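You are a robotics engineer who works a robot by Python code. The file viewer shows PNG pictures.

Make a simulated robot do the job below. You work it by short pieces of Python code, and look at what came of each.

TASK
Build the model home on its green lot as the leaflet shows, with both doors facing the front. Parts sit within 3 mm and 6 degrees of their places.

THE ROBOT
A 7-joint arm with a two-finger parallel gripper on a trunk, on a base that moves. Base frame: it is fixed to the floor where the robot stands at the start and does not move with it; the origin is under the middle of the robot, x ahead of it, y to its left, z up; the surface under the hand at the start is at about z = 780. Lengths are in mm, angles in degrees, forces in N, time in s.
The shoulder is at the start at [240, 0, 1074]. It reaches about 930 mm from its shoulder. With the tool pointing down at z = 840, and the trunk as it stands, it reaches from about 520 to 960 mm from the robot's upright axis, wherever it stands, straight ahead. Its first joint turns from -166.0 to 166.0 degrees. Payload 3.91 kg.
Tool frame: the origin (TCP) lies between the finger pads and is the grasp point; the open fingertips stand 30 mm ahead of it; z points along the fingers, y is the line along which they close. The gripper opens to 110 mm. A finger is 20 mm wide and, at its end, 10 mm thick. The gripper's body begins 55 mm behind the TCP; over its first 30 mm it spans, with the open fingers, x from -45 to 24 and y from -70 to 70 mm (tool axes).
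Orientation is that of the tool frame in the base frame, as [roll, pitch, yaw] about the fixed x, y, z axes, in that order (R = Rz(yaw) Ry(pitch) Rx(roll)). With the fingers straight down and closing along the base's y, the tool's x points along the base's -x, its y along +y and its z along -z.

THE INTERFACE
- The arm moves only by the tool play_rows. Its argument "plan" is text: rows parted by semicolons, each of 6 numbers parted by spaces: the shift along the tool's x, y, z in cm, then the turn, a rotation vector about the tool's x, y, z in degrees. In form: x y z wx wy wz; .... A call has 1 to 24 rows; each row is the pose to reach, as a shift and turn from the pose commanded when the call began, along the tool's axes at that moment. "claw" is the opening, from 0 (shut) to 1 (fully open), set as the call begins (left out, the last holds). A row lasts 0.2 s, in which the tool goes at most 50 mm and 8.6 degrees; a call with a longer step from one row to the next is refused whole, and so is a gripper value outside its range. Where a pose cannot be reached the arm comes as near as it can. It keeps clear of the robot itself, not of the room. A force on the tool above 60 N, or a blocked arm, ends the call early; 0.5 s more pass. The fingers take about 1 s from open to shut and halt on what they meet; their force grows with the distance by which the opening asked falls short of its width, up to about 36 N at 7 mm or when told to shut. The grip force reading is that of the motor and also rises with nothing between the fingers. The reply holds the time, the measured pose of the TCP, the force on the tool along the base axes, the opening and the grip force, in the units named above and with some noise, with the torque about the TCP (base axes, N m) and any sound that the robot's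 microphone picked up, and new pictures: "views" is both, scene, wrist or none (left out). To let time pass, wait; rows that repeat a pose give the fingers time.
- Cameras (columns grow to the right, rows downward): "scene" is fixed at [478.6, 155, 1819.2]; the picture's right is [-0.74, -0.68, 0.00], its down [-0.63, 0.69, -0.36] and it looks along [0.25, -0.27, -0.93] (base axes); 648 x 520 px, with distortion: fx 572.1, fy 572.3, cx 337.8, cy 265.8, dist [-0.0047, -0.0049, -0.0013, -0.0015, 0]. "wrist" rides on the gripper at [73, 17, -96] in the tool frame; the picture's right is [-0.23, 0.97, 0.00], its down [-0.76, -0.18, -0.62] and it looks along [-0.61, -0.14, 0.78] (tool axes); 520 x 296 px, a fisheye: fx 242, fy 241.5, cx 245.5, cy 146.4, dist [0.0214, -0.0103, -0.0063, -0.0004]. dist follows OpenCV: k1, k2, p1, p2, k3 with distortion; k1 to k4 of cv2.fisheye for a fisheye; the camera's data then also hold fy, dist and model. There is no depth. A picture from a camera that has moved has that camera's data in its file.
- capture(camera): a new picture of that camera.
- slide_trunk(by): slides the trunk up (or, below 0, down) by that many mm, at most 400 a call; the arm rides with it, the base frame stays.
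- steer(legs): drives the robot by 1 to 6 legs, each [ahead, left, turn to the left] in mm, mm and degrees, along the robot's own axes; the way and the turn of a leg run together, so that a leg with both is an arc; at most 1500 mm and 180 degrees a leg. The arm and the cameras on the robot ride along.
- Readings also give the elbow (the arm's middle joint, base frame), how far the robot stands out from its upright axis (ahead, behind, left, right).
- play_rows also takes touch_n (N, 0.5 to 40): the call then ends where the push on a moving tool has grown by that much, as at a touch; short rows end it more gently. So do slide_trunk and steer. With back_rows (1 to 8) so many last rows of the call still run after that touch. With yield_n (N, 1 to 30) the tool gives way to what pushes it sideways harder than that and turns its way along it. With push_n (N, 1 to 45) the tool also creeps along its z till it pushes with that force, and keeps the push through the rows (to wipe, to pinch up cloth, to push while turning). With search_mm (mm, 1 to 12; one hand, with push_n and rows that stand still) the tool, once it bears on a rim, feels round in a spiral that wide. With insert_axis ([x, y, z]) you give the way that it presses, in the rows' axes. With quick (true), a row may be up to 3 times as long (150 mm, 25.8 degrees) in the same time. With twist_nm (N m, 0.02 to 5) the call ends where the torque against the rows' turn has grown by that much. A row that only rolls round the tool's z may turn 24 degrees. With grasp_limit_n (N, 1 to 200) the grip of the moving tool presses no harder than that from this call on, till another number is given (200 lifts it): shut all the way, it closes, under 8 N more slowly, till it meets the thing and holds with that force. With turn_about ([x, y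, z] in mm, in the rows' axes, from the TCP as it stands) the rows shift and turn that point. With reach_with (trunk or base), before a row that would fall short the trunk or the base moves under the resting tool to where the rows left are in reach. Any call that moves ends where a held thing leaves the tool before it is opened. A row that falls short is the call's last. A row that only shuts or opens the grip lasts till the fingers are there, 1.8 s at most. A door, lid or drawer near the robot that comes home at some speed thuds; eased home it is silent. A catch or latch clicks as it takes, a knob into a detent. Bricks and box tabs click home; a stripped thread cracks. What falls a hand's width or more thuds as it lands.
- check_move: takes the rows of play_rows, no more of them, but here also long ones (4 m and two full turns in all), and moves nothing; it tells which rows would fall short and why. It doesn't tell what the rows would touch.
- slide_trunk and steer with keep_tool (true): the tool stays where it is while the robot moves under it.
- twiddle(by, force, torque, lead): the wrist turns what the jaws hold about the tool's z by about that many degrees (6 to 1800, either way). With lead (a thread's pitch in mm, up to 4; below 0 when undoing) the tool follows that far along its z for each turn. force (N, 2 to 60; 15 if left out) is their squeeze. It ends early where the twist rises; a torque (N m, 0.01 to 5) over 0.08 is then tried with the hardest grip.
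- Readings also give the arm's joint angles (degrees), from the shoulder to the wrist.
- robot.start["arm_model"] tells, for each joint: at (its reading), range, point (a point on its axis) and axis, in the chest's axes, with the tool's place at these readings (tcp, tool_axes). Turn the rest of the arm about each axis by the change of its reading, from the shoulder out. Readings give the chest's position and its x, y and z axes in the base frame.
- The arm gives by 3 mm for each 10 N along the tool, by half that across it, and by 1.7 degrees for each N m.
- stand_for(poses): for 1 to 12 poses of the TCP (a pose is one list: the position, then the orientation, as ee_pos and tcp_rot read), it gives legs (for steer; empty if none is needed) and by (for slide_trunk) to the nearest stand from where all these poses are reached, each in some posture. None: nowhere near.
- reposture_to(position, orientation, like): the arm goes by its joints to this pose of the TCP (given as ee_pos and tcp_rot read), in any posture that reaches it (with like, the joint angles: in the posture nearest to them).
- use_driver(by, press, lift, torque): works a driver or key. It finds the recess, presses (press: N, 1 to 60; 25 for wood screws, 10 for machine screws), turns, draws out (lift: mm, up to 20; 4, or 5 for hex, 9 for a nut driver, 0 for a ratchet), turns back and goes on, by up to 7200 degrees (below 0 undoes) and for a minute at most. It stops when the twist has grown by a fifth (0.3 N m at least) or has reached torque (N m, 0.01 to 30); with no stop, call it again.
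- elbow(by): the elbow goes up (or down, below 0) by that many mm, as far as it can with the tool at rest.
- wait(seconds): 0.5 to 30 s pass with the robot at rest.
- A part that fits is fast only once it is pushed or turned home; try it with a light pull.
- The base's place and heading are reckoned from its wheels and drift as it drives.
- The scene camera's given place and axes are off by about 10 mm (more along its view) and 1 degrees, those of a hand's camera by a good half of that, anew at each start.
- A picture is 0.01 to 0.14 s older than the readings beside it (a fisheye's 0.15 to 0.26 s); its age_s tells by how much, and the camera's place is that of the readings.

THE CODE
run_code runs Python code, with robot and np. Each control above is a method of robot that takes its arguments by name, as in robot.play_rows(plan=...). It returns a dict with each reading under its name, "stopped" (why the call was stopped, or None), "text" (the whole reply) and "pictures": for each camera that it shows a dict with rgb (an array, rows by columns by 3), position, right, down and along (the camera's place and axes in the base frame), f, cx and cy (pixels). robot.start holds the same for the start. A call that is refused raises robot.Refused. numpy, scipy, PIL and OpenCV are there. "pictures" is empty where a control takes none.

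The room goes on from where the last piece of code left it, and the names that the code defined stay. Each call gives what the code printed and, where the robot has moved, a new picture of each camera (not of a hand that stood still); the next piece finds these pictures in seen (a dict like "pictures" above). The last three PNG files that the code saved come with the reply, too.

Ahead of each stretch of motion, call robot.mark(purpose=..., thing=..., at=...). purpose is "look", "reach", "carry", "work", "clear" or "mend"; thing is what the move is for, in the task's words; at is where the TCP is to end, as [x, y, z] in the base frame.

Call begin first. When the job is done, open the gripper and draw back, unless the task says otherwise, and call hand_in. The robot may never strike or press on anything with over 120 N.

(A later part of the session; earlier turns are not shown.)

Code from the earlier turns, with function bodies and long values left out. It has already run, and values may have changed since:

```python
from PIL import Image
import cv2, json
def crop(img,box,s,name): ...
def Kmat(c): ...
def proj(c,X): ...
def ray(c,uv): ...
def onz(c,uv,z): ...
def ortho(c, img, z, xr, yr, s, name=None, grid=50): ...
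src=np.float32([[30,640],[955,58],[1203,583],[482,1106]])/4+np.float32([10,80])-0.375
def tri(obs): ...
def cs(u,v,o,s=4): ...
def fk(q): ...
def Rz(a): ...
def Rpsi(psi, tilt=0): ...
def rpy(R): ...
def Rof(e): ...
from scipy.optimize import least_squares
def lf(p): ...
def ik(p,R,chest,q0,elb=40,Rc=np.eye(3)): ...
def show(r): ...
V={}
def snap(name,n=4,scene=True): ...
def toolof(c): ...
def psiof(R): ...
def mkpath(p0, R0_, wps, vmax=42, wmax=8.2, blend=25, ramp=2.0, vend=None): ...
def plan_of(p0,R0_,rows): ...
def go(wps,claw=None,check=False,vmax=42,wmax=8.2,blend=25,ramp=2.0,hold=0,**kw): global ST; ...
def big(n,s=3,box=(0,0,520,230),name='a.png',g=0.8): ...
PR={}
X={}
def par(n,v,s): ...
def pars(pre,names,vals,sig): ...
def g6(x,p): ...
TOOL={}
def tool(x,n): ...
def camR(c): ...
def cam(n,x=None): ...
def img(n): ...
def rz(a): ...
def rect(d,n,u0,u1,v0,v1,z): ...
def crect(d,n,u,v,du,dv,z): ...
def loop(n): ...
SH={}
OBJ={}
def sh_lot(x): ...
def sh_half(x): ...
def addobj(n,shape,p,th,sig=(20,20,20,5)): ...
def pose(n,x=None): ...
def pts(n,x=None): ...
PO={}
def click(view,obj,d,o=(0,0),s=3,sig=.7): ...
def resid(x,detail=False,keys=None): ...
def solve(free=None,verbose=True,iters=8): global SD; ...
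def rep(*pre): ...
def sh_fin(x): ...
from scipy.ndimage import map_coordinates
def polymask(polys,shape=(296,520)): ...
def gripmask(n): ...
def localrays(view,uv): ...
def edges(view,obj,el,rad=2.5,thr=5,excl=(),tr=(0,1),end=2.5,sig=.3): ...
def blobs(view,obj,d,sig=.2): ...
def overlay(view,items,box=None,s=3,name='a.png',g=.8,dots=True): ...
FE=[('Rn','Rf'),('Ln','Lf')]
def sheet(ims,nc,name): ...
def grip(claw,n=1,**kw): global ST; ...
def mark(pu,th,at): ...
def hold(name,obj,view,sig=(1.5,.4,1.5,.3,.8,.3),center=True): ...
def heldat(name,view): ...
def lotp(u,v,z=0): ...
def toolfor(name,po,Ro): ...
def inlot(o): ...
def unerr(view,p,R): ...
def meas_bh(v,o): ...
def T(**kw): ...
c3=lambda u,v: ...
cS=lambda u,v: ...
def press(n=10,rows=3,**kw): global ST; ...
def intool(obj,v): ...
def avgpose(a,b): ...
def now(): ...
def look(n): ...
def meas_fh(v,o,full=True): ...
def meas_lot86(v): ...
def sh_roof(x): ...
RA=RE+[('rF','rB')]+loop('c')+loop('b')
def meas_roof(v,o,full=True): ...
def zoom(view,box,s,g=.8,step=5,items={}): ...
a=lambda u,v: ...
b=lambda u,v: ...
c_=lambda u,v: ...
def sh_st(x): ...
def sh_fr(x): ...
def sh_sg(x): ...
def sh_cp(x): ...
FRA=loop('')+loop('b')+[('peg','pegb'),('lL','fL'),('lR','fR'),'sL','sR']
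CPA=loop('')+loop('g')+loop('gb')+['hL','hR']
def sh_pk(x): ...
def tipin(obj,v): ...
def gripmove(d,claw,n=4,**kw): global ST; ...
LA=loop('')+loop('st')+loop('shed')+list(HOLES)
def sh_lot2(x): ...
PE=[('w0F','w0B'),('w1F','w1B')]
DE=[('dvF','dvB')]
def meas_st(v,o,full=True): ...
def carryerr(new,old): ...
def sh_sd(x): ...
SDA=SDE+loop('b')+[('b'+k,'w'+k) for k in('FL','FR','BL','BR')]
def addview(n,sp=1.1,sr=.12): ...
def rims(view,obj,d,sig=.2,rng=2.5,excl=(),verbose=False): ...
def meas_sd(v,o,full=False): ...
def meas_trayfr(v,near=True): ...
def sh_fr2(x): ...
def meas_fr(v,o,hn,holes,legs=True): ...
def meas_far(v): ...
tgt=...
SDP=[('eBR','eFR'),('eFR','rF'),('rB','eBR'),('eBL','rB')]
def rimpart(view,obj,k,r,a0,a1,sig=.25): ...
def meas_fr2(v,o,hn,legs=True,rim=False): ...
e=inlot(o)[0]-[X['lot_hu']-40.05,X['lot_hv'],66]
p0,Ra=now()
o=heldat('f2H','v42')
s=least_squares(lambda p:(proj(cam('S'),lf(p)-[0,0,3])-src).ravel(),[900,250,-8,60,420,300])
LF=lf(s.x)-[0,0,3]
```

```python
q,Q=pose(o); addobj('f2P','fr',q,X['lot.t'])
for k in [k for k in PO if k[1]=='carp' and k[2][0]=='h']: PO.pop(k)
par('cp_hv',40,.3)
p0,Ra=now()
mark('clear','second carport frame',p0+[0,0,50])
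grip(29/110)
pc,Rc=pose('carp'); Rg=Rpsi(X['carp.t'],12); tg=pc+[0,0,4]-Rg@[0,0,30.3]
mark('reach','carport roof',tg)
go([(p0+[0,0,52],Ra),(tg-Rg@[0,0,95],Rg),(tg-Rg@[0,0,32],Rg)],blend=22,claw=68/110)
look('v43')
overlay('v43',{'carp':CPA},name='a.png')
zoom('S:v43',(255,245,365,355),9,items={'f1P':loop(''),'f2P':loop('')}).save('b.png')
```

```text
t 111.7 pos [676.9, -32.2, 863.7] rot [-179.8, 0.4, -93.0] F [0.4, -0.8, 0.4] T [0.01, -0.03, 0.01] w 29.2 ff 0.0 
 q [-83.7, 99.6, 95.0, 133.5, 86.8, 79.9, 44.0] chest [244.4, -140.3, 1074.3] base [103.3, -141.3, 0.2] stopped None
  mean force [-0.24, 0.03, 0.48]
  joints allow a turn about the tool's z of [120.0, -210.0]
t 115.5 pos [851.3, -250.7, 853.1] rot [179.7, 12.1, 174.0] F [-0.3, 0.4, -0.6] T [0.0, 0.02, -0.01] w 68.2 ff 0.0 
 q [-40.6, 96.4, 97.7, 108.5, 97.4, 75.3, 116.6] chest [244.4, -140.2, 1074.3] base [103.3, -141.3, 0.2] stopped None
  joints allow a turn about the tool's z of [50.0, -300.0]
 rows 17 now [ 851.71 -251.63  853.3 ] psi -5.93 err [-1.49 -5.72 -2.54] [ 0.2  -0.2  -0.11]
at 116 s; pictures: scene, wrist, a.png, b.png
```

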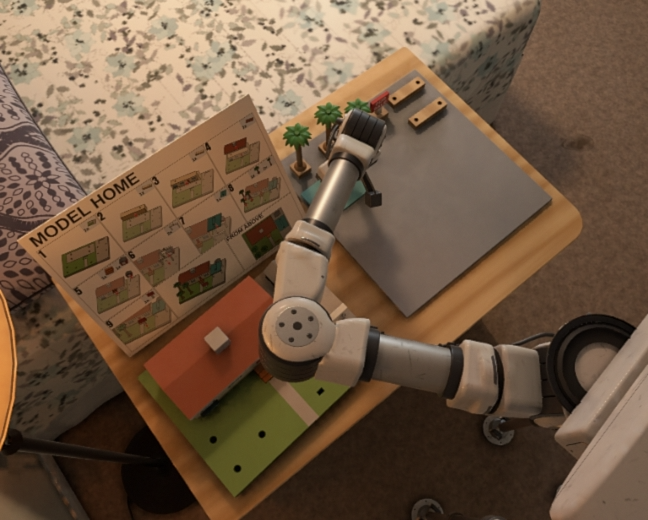

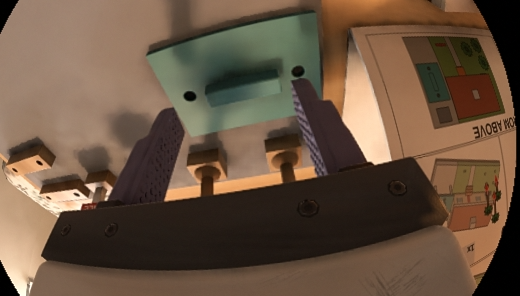

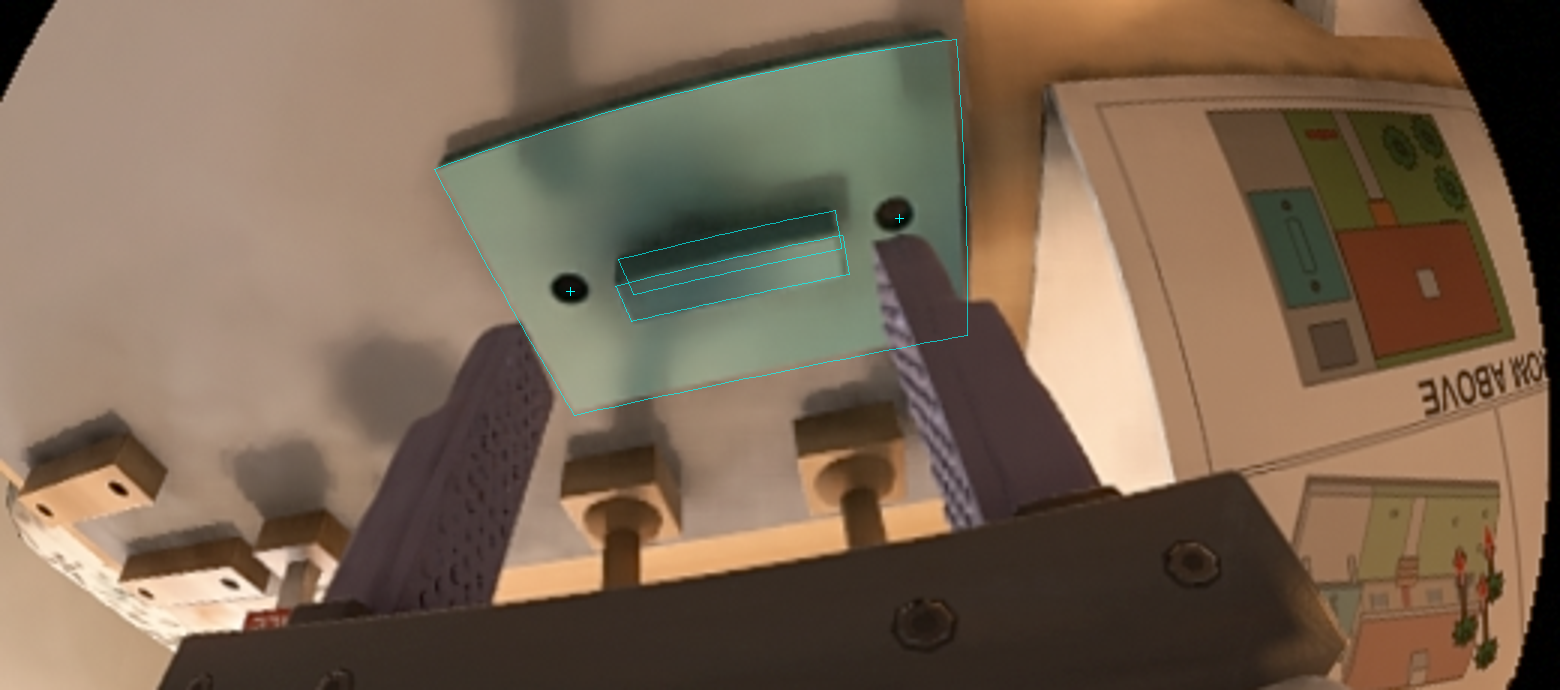

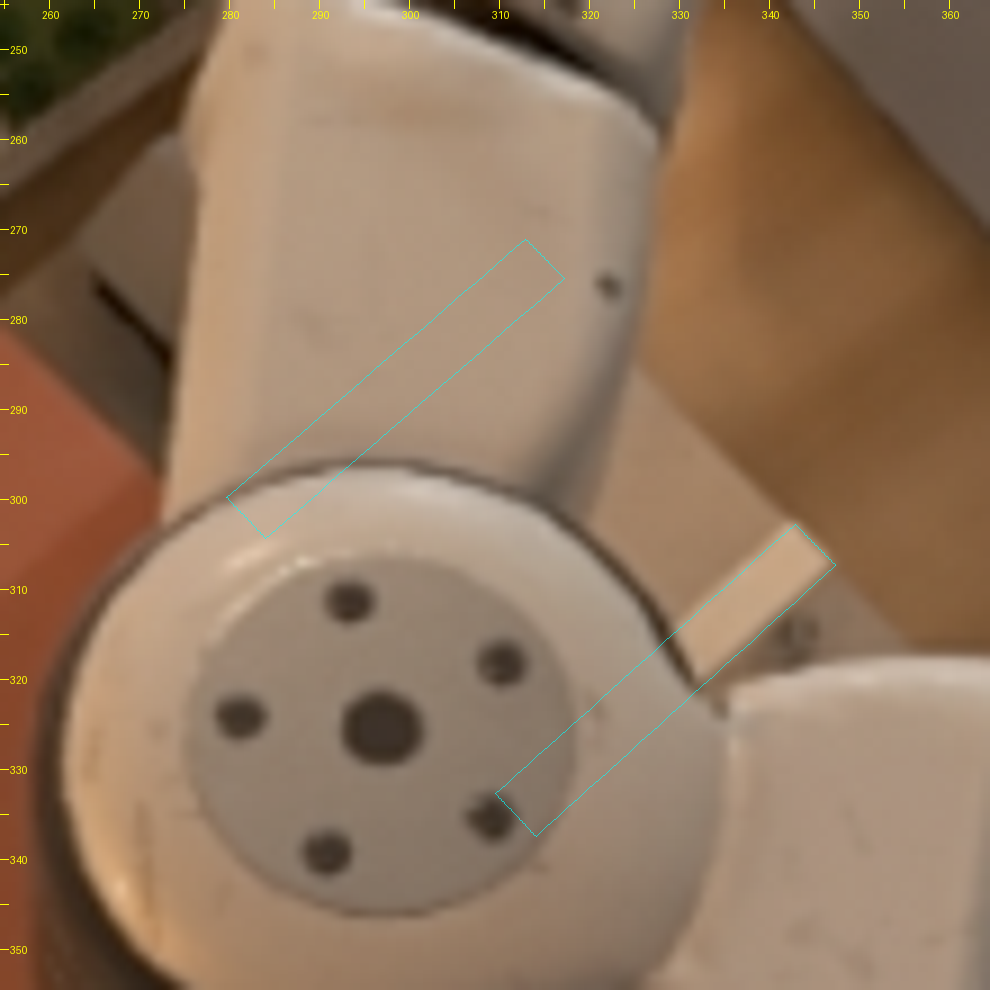

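```python
CPE=[('FR','FL'),('FL','BL'),('BL','BR'),('BR','FR'),('gFR','gFL'),('gbFR','gbFL')]
def meas_cp(v,o,free,n=2):
    for it in range(n):
        edges(v,o,CPE,rad=3.2 if it<n-1 else 1.7,thr=4); rims(v,o,{'hL':4.75,'hR':4.75}); solve(free,verbose=it==n-1,iters=4)
    rep(*free)
meas_cp('v43','carp',['v43.','cp_','carp.']); print(tipin('carp','v43'))
pc,Rc=pose('carp'); tg=pc+[0,0,4.6]-Rg@[0,0,30.3]
go([unerr('v43',tg-Rg@[0,0,12],Rg),unerr('v43',tg,Rg)],vmax=9,blend=6)
look('v44'); meas_cp('v44','carp',['v44.']); print(tipin('carp','v44'))
overlay('v44',{'carp':CPA},name='a.png')
```

```text
rms 0.24
v43. x=-0.36(0.23) y=0.56(0.23) z=2.27(0.29) a=0.02(0.11) b=-0.00(0.11) c=-0.17(0.16)
cp_ U=83.54(0.18) V=111.90(0.18) t=4.60(0.60) hv=40.01(0.17) gU=11.94(0.34) gV=50.70(0.86) gh=11.30(0.29)
carp. x=866.03(0.16) y=-247.38(0.12) z=790.90(0.17) t=-5.80(0.12)
[-7.85 -5.05 35.05]
t 116.9 pos [860.1, -243.6, 825.2] rot [180.0, 11.8, 174.1] F [0.0, 1.0, 3.8] T [-0.01, 0.05, -0.08] w 68.2 ff 0.0 
 q [-40.5, 94.2, 100.3, 106.4, 99.4, 73.1, 118.0] chest [244.1, -140.2, 1074.4] base [103.3, -141.3, 0.2] stopped None
  joints allow a turn about the tool's z of [50.0, -310.0]
 rows 6 now [ 860.25 -243.91  825.3 ] psi -5.90 err [0.12 3.4  2.44] [-0.02  0.15 -0.26]
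  edge ('v44', 'carp', 'gFR', 'gFL') 23 0.69
rms 0.2
v44. x=-0.05(0.12) y=-0.72(0.13) z=1.52(0.14) a=-0.03(0.11) b=-0.01(0.09) c=-0.04(0.13)
[0.15 2.09 6.27]
at 117 s; pictures: scene, wrist, a.png
```

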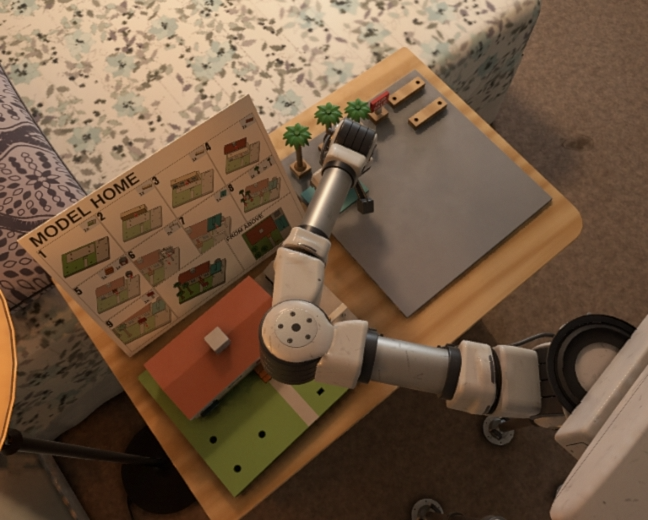

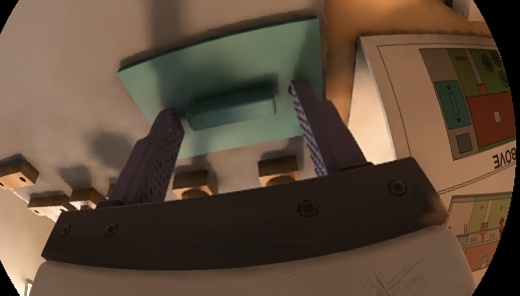

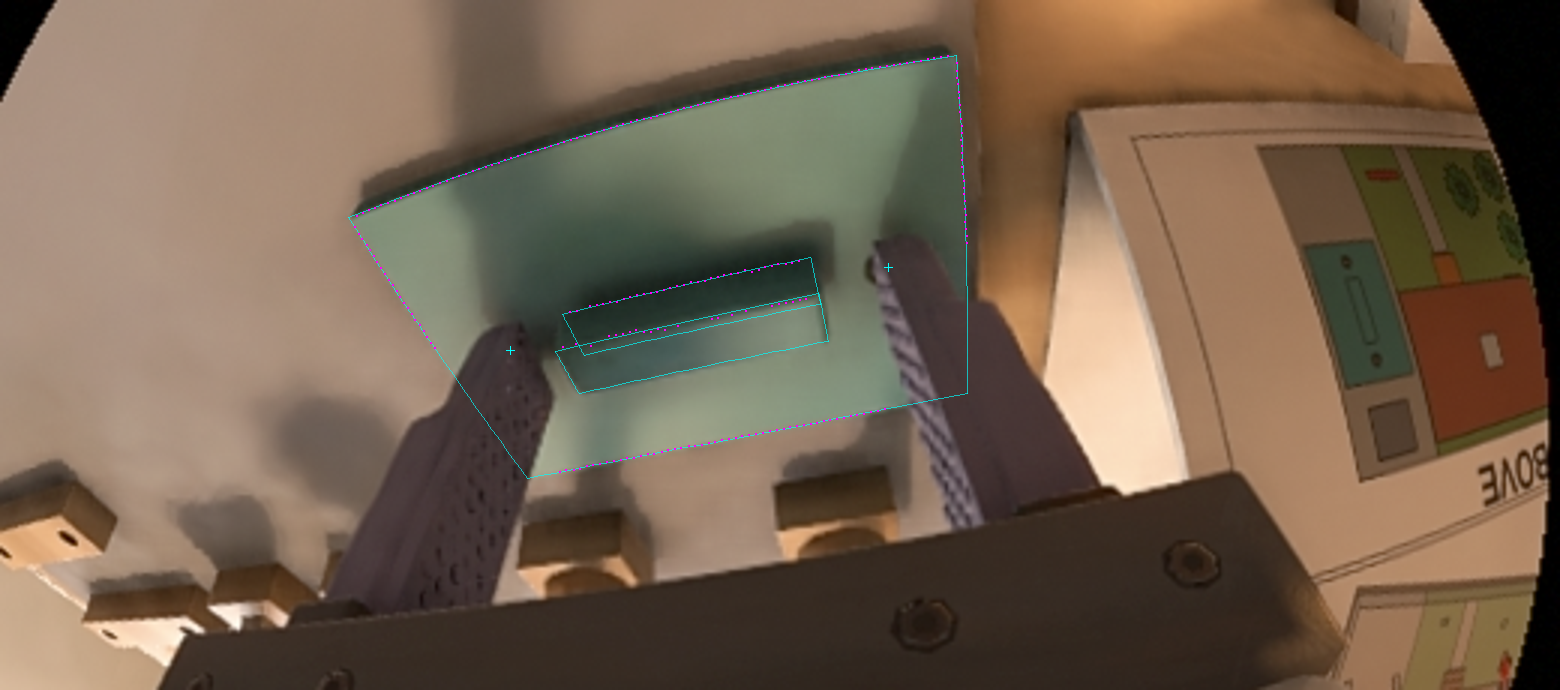

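```python
ST=robot.wait(seconds=0.5); show(ST)
d=np.abs(V['v44']['scene'].astype(float)-V['v40']['scene']).astype(np.uint8)
sheet([zoom('S:v44',(270,85,400,235),6),Image.fromarray(np.clip(d*4.,0,255).astype(np.uint8)).crop((220,85,400,260)).resize((900,875),Image.BICUBIC)],2,'a.png')
```

```text
t 117.4 pos [860.1, -243.6, 825.0] rot [180.0, 11.9, 174.0] F [-0.1, 0.9, 4.8] T [0.05, -0.01, 0.0] w 68.2 ff 0.0 
 q [-40.5, 94.2, 100.3, 106.5, 99.5, 73.1, 118.0] chest [244.2, -140.2, 1074.4] base [103.3, -141.3, 0.2] stopped None
  mean force [-0.12, 0.64, 4.21]
at 117 s; pictures: scene, wrist, a.png
```

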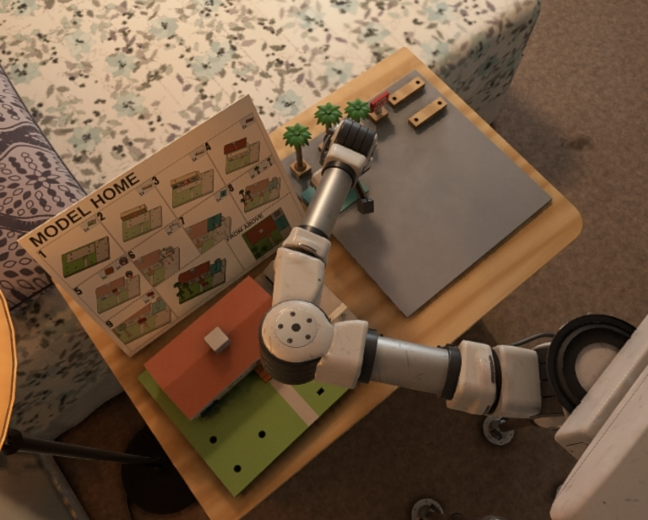

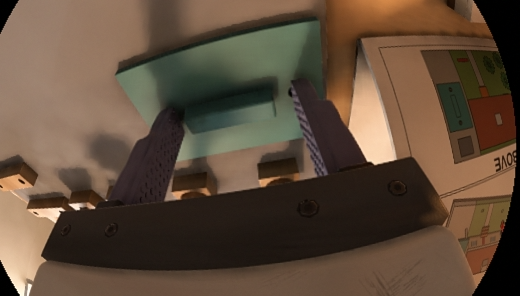

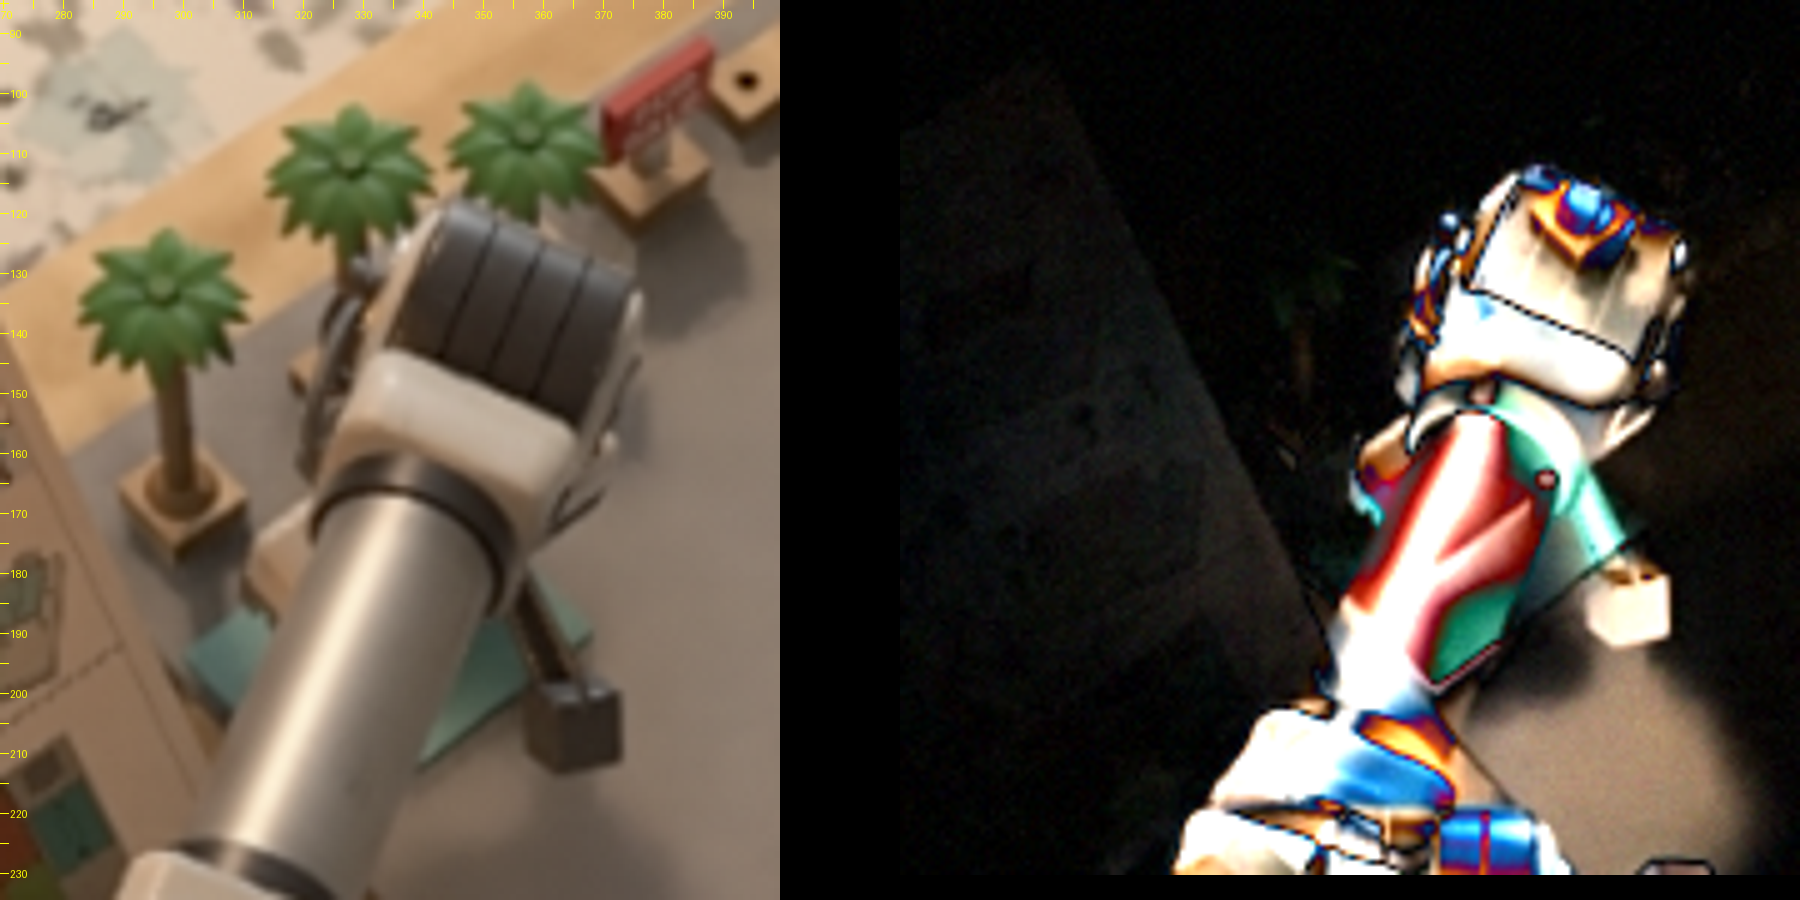

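```python
look('v45'); meas_cp('v45','carp',['v45.']); print(tipin('carp','v45'))
def sh_tip(x):
    d={}
    for k,sx,sy in [('Rn',1,1),('Rf',-1,1),('Ln',1,-1),('Lf',-1,-1)]: d[k]=(sx*9.85,sy*(34.1+.7),30.3)
    return d
SH['tip']=sh_tip; OBJ['tip']=dict(shape='tip',fn=lambda x:tool(x,'v45'))
sheet([zoom(v,(140,60,330,150),8,g=.6,items={'carp':CPA,'tip':FE} if v=='v45' else {}) for v in('v44','v45')],1,'a.png')
print(ST['text'])
```

```text
edge ('v45', 'carp', 'gFR', 'gFL') 21 0.49
rms 0.21
v45. x=0.07(0.12) y=-0.33(0.13) z=-0.75(0.14) a=-0.01(0.11) b=-0.04(0.09) c=-0.03(0.13)
[0.26 2.51 3.84]
t: 117.4
ee_pos: [860.1, -243.6, 825.0]
tcp_rot: [180.0, 11.9, 174.0]
ft_force: [-0.1, 0.9, 4.8]
mean force: [-0.12, 0.64, 4.21]
wrist_torque: [0.05, -0.01, 0.0]
gripper_width: 68.2
finger_force: 0.0
joint angles: [-40.5, 94.2, 100.3, 106.5, 99.5, 73.1, 118.0]
elbow: [640.1, 68.1, 1093.5]
trunk travel left (down, up): [-589.0, 93.0]
robot x, y, heading: [103.3, -141.3, 0.2]
stands out: [790.0, 340.0, 340.0, 340.0]
chest position: [244.2, -140.2, 1074.4]
chest axes: [[1.0, 0.0019, 0.0004], [-0.0019, 1.0, -0.0001], [-0.0004, 0.0001, 1.0]]
at 117 s; pictures: a.png
```

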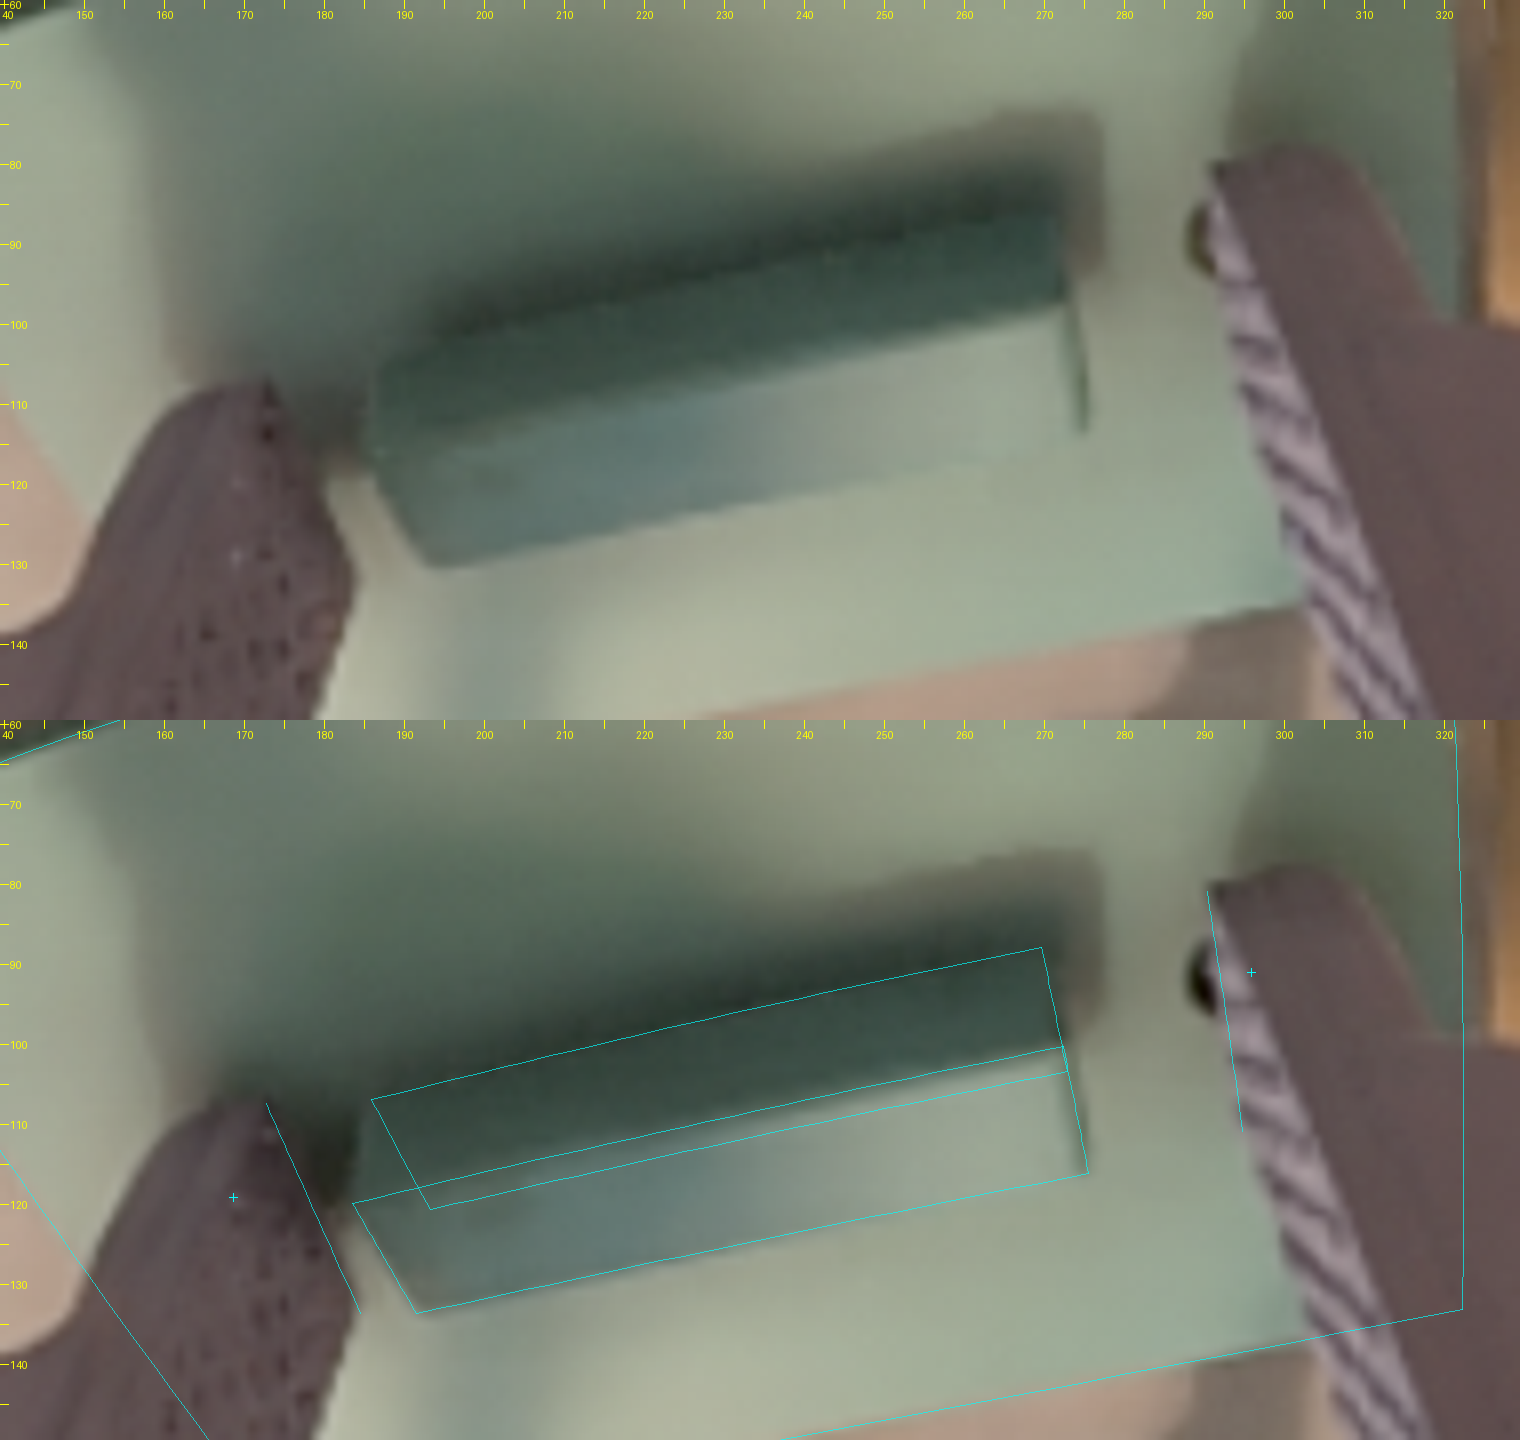

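```python
gripmove(pose('carp')[1]@[-.2,-2.0,2.3],0,n=5,grasp_limit_n=22)
look('v46'); hold('cpH','carp','v45',sig=(1,.4,2,.4,1,1.)); o=heldat('cpH','v46')
CPH=[('FR','FL'),('FL','BL'),('BL','BR'),('BR','FR'),('gbFR','gbFL'),('gBL','gBR')]
for it in range(3):
    edges('v46',o,CPH,rad=[4,2.5,1.7][it],thr=4); solve(['cpH.'],verbose=it==2,iters=4)
rep('cpH.'); print(tipin(o,'v46'))
overlay('v46',{o:CPA},name='a.png')
```

```text
t 118.7 pos [858.1, -245.2, 826.4] rot [-180.0, 11.9, 174.3] F [-0.8, 0.6, 0.6] T [0.04, 0.01, 0.04] w 51.0 ff 20.8 
 q [-40.5, 93.4, 99.7, 106.7, 100.2, 74.1, 117.5] chest [243.6, -141.6, 1074.4] base [103.3, -141.3, 0.2] stopped None
  mean force [0.15, 0.19, 0.09]
  joints allow a turn about the tool's z of [50.0, -310.0]
  edge ('v46', 'cpH@v46', 'gBL', 'gBR') 29 -0.51
rms 0.21
cpH. x=0.16(0.10) y=-0.01(0.12) z=35.26(0.18) a=-0.13(0.31) b=0.08(0.16) c=-0.08(0.16)
[-0.87  0.02  4.89]
at 119 s; pictures: scene, wrist, a.png
```

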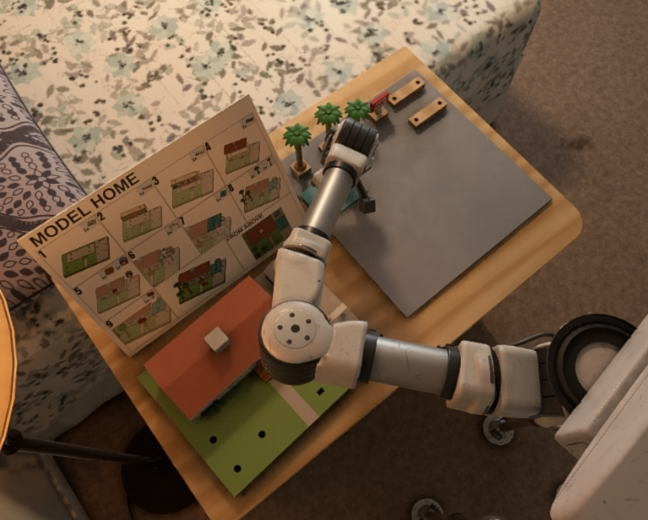

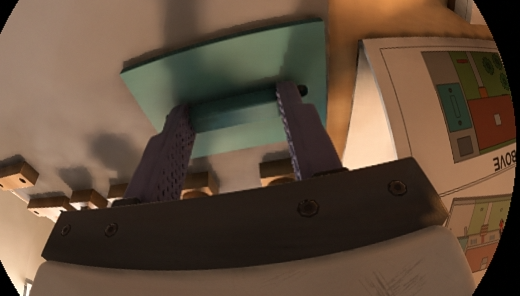

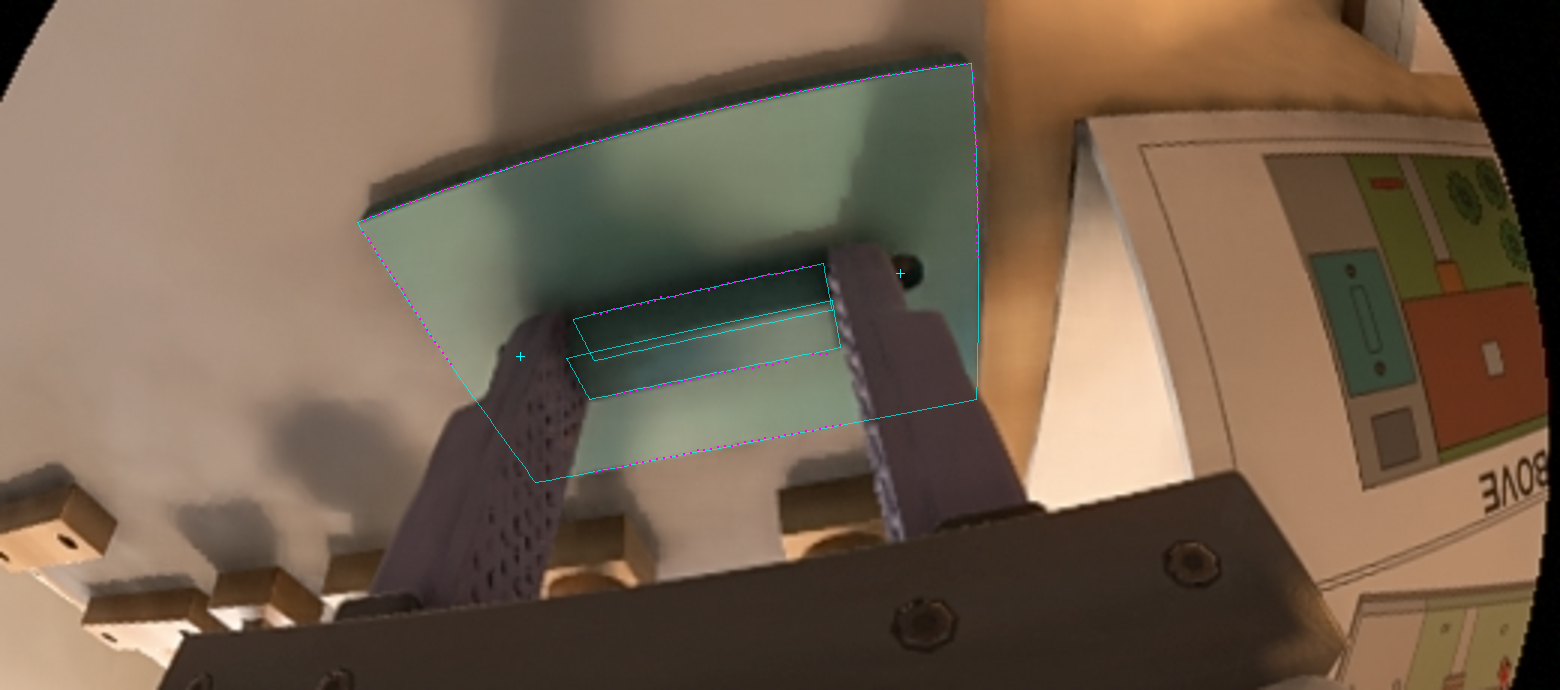

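```python
for it in range(2):
    for v in('v40','v41','v42'): edges(v,'f1P',[('BL','BR'),('FR','FL'),('FL','BL'),('BR','bBR')],rad=2.5-it*.7,end=1.5)
    edges('S:v38','f1P',loop(''),rad=1.5,end=1.2)
    edges('S:v43','f2P',[('BR','FR')],rad=1.5,end=1); edges('S:v43','f2P',[('FR','FL'),('BR','BL')],rad=1.5,end=1.2,tr=(0,.35))
    PR['f2P.z']=(X['lot.z']+46.7,.3); PR['f2P.t']=(X['lot.t'],.4)
    solve(['f1P.','f2P.'],verbose=it==1,iters=4)
print(inlot('f1P'),inlot('f2P'))
def cptarget():
    a,b=pose('f1P')[0],pose('f2P')[0]; d=a-b; m=(a+b)/2; m[2]=X['lot.z']+46.7
    return m,np.degrees(np.arctan2(d[1],d[0]))
m,th=cptarget(); print(m,th)
tgt=lambda dz:toolfor('cpH',cptarget()[0]+[0,0,5+dz],rz(cptarget()[1]+90))
p,R=tgt(17); p0,Ra=now()
mark('carry','carport roof',tgt(1)[0])
go([(p0+[-28,0,45],Ra),(p+[25,-45,22],Rz(-12)@R),(p+[0,0,10],R),(p,R)],blend=25,vmax=30,wmax=7.5,ramp=3,hold=1)
look('v47'); o=heldat('cpH','v47')
overlay('v47',{'lot':LA+DE+loop('sg'),o:CPA,'sdP':SDA,'f1P':FRA,'f2P':FRA,'roofP':RA},name='a.png')
```

```text
rms 0.2
(array([  50.49, -131.68,   45.38]), array([0. , 0. , 0.3])) (array([ -29.47, -130.8 ,   46.7 ]), array([0.  , 0.  , 0.02]))
[717.57 -36.94 847.8 ] -3.93074787506989
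t 122.6 pos [718.5, -43.5, 904.5] rot [-180.0, 12.2, -94.1] F [-0.4, -0.1, -0.5] T [0.03, -0.01, 0.02] w 51.0 ff 20.6 
 q [-72.7, 104.8, 91.8, 128.4, 87.1, 88.9, 38.9] chest [243.4, -141.9, 1072.7] base [103.3, -141.3, 0.2] stopped None
  joints allow a turn about the tool's z of [130.0, -210.0]
 rows 19 now [718.62 -43.73 904.43] psi 85.94 err [1.63 0.38 0.1 ] [ 0.19  0.08 -0.03]
at 123 s; pictures: scene, wrist, a.png
```

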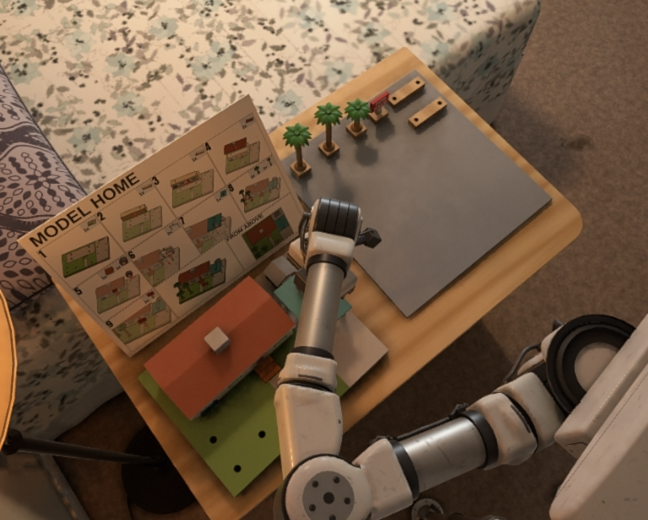

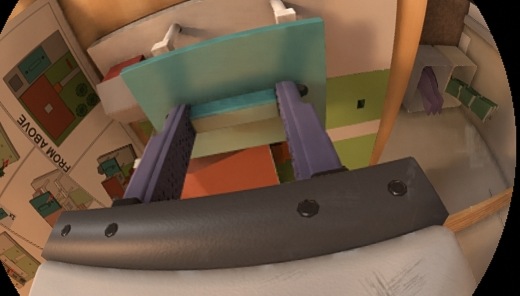

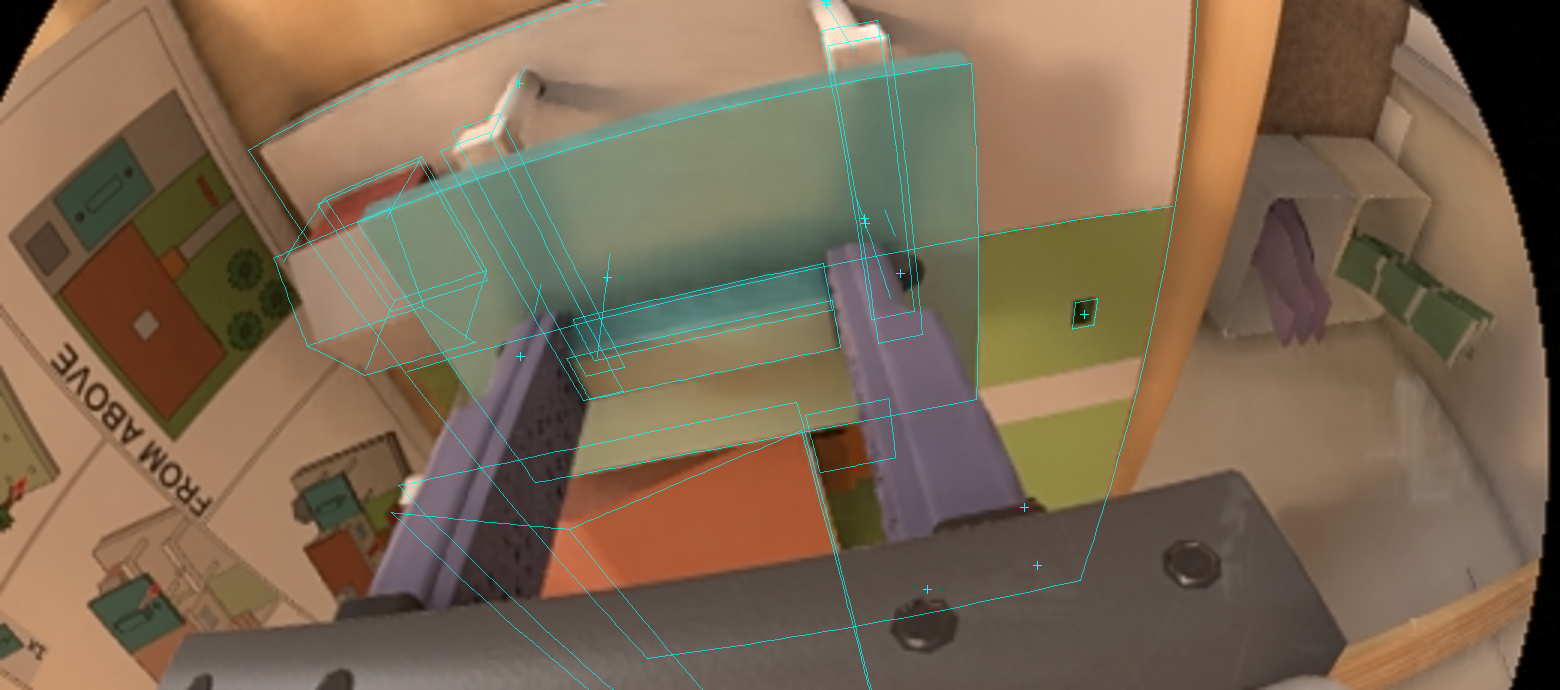

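```python
def platemask(v,o):
    P_=pts(o); c=cam(v); uv=np.concatenate([proj(c,P_[a]+np.linspace(0,1,10)[:,None]*(P_[b]-P_[a])) for a,b in loop('')+loop('b')])
    h=cv2.convexHull(uv.astype(np.float32))[:,0]; ce=h.mean(0); d=h-ce; return [h+3.5*d/np.linalg.norm(d,axis=1,keepdims=True)+[0,-2]]
def meas_cpl(v,o,fr=True):
    for it in range(3):
        r=[4,2.5,1.8][it]; ex=platemask(v,o)
        edges(v,'lot',DE+PE+loop('sg'),rad=min(r,2.5),excl=ex,end=1.2); edges(v,'lot',[('FR','FL')],tr=(0,.6),rad=r); edges(v,'lot',[('BR','BL')],tr=(0,.08),rad=r)
        edges(v,'sdP',[('rB','eBR')],rad=r,excl=ex)
        edges(v,o,[('FL','BL'),('BL','BR'),('BR','FR'),('bFR','bFL')],rad=1.8,thr=4)
        if fr and it>0:
            edges(v,'f1P',[('BL','BR'),('BR','bBR'),('bBR','bFR'),('bFR','bFL')],rad=1.8,excl=ex,end=.5); edges(v,'f2P',[('bBL','bBR'),('FR','FL'),('bBR','bFR'),('FR','bFR')],rad=2,excl=ex,end=.5)
        solve([v+'.','cpH.','cp_t']+(['f2P.x','f2P.y','f1P.x','f1P.y'] if fr else []),verbose=it==2,iters=3)
    rep(v+'.','cpH.','cp_t'); q,Q=pose('lot'); P_=pts(o)
    print(inlot(o),'holes',Q.T@(P_['hR']-q),Q.T@(P_['hL']-q),'pegs',inlot('f1P')[0],inlot('f2P')[0])
meas_cpl('v47',o)
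overlay('v47',{'lot':LA+DE+loop('sg'),o:CPA,'sdP':SDA,'f1P':FRA,'f2P':FRA},(80,0,400,140),5,name='a.png',g=1.1)
```

```text
edge ('v44', 'carp', 'gFR', 'gFL') 23 0.69
  edge ('v45', 'carp', 'gFR', 'gFL') 21 0.49
  edge ('v46', 'cpH@v46', 'gBL', 'gBR') 29 -0.58
rms 0.22
v47. x=0.38(0.20) y=-2.04(0.14) z=3.62(0.14) a=-0.11(0.08) b=0.03(0.07) c=-0.13(0.06)
cpH. x=0.19(0.08) y=-0.01(0.09) z=35.30(0.14) a=-0.12(0.27) b=0.04(0.12) c=-0.04(0.12)
cp_t =5.88(0.27)
(array([  12.57, -132.76,   72.4 ]), array([ 0.11, -0.11, 89.17])) holes [  52.57 -133.33   72.32] [ -27.44 -132.18   72.47] pegs [  50.48 -131.67   45.38] [ -29.33 -130.93   46.7 ]
at 123 s; pictures: a.png
```

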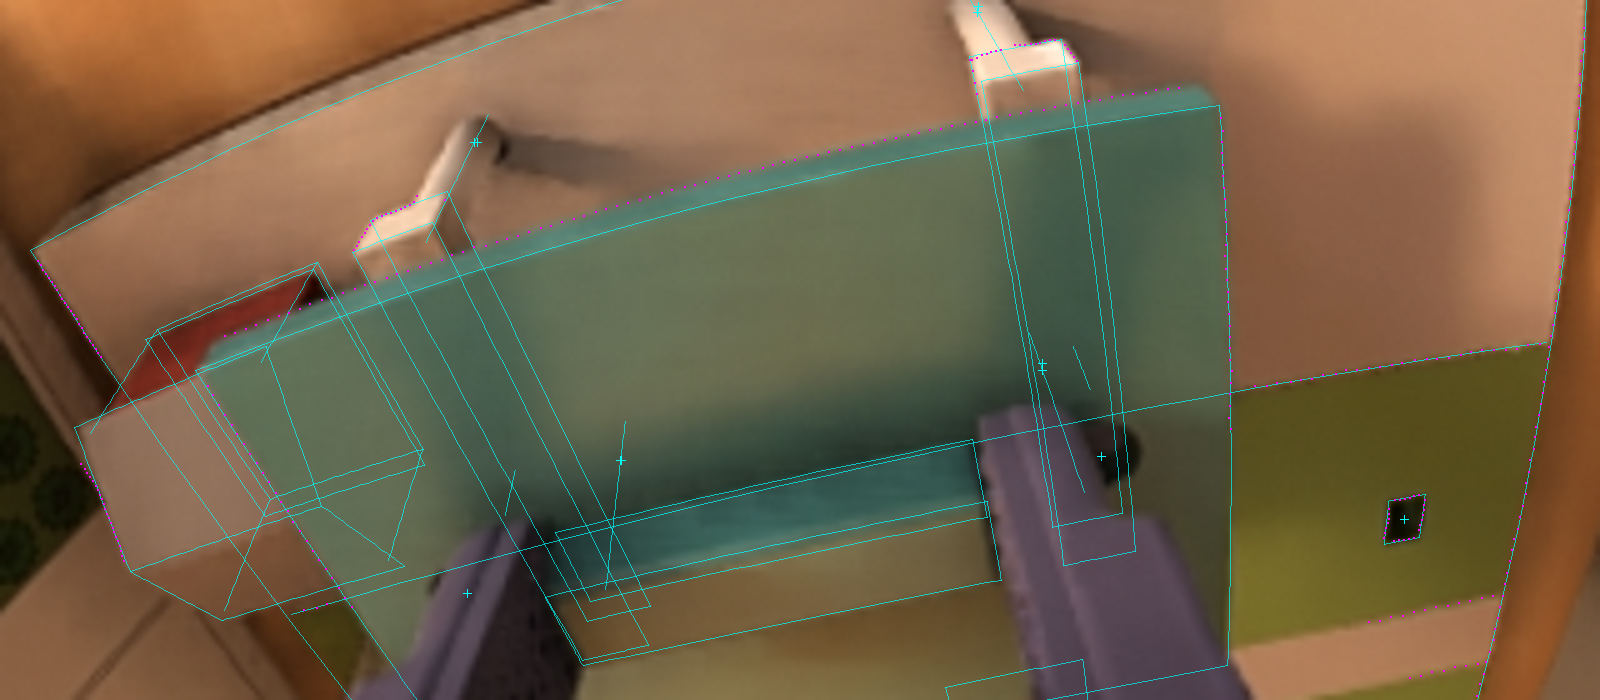

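```python
def look(n,w=True):
    global ST
    if w: ST=robot.wait(seconds=0.5); print('  meanF',ST['mean force'],ST['wrist_torque'])
    snap(n); addview(n); TOOL[n]=avgpose(toolof(V[n]),(V[n]['p'],V[n]['R']))
look('v48'); o=heldat('cpH','v48'); meas_cpl('v48',o)
tgt=lambda dz:toolfor('cpH',cptarget()[0]+[0,0,5.5+dz],rz(cptarget()[1]+90))
go([unerr('v48',*tgt(13))],vmax=4)
look('v49'); o=heldat('cpH','v49'); carryerr('v49','v48'); meas_cpl('v49',o)
overlay('v49',{o:CPA,'f1P':FRA,'f2P':FRA},(130,0,340,140),7,name='a.png',g=.7)
```

```text
meanF [-0.05, -0.16, -0.08] [0.02, 0.03, -0.03]
  edge ('v44', 'carp', 'gFR', 'gFL') 23 0.69
  edge ('v45', 'carp', 'gFR', 'gFL') 21 0.49
  edge ('v46', 'cpH@v46', 'gBL', 'gBR') 29 -0.61
rms 0.22
v48. x=0.16(0.13) y=-0.97(0.11) z=-0.39(0.13) a=-0.12(0.08) b=0.06(0.06) c=0.05(0.05)
cpH. x=0.17(0.08) y=0.01(0.08) z=35.35(0.13) a=-0.06(0.25) b=0.03(0.10) c=-0.02(0.10)
cp_t =5.96(0.22)
(array([  12.29, -131.93,   68.56]), array([ 0.07, -0.09, 89.18])) holes [  52.3  -132.5    68.51] [ -27.72 -131.35   68.61] pegs [  50.47 -131.67   45.38] [ -29.34 -130.94   46.7 ]
t 124.0 pos [717.0, -43.4, 901.1] rot [-179.9, 12.1, -93.7] F [-1.0, -0.4, -0.5] T [-0.03, -0.01, 0.02] w 51.0 ff 21.1 
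 q [-72.8, 104.7, 92.2, 128.8, 87.4, 88.6, 38.3] chest [243.4, -141.8, 1072.7] base [103.3, -141.3, 0.2] stopped None
  joints allow a turn about the tool's z of [130.0, -210.0]
 rows 3 now [716.67 -43.5  901.01] psi 86.33 err [-0.28 -0.3  -0.29] [0.03 0.06 0.23]
  meanF [0.18, -0.09, 0.25] [-0.03, 0.0, 0.02]
  edge ('v44', 'carp', 'gFR', 'gFL') 23 0.69
  edge ('v45', 'carp', 'gFR', 'gFL') 21 0.49
  edge ('v46', 'cpH@v46', 'gBL', 'gBR') 29 -0.61
rms 0.22
v49. x=0.15(0.13) y=-0.80(0.10) z=0.14(0.12) a=-0.09(0.07) b=0.09(0.06) c=-0.02(0.05)
cpH. x=0.17(0.08) y=0.01(0.07) z=35.36(0.11) a=-0.04(0.23) b=0.01(0.09) c=-0.01(0.09)
cp_t =5.98(0.21)
(array([  10.19, -131.42,   65.44]), array([ 0.09, -0.07, 89.62])) holes [  50.2  -131.68   65.38] [ -29.83 -131.15   65.5 ] pegs [  50.46 -131.67   45.38] [ -29.34 -130.94   46.7 ]
at 125 s; pictures: scene, wrist, a.png
```

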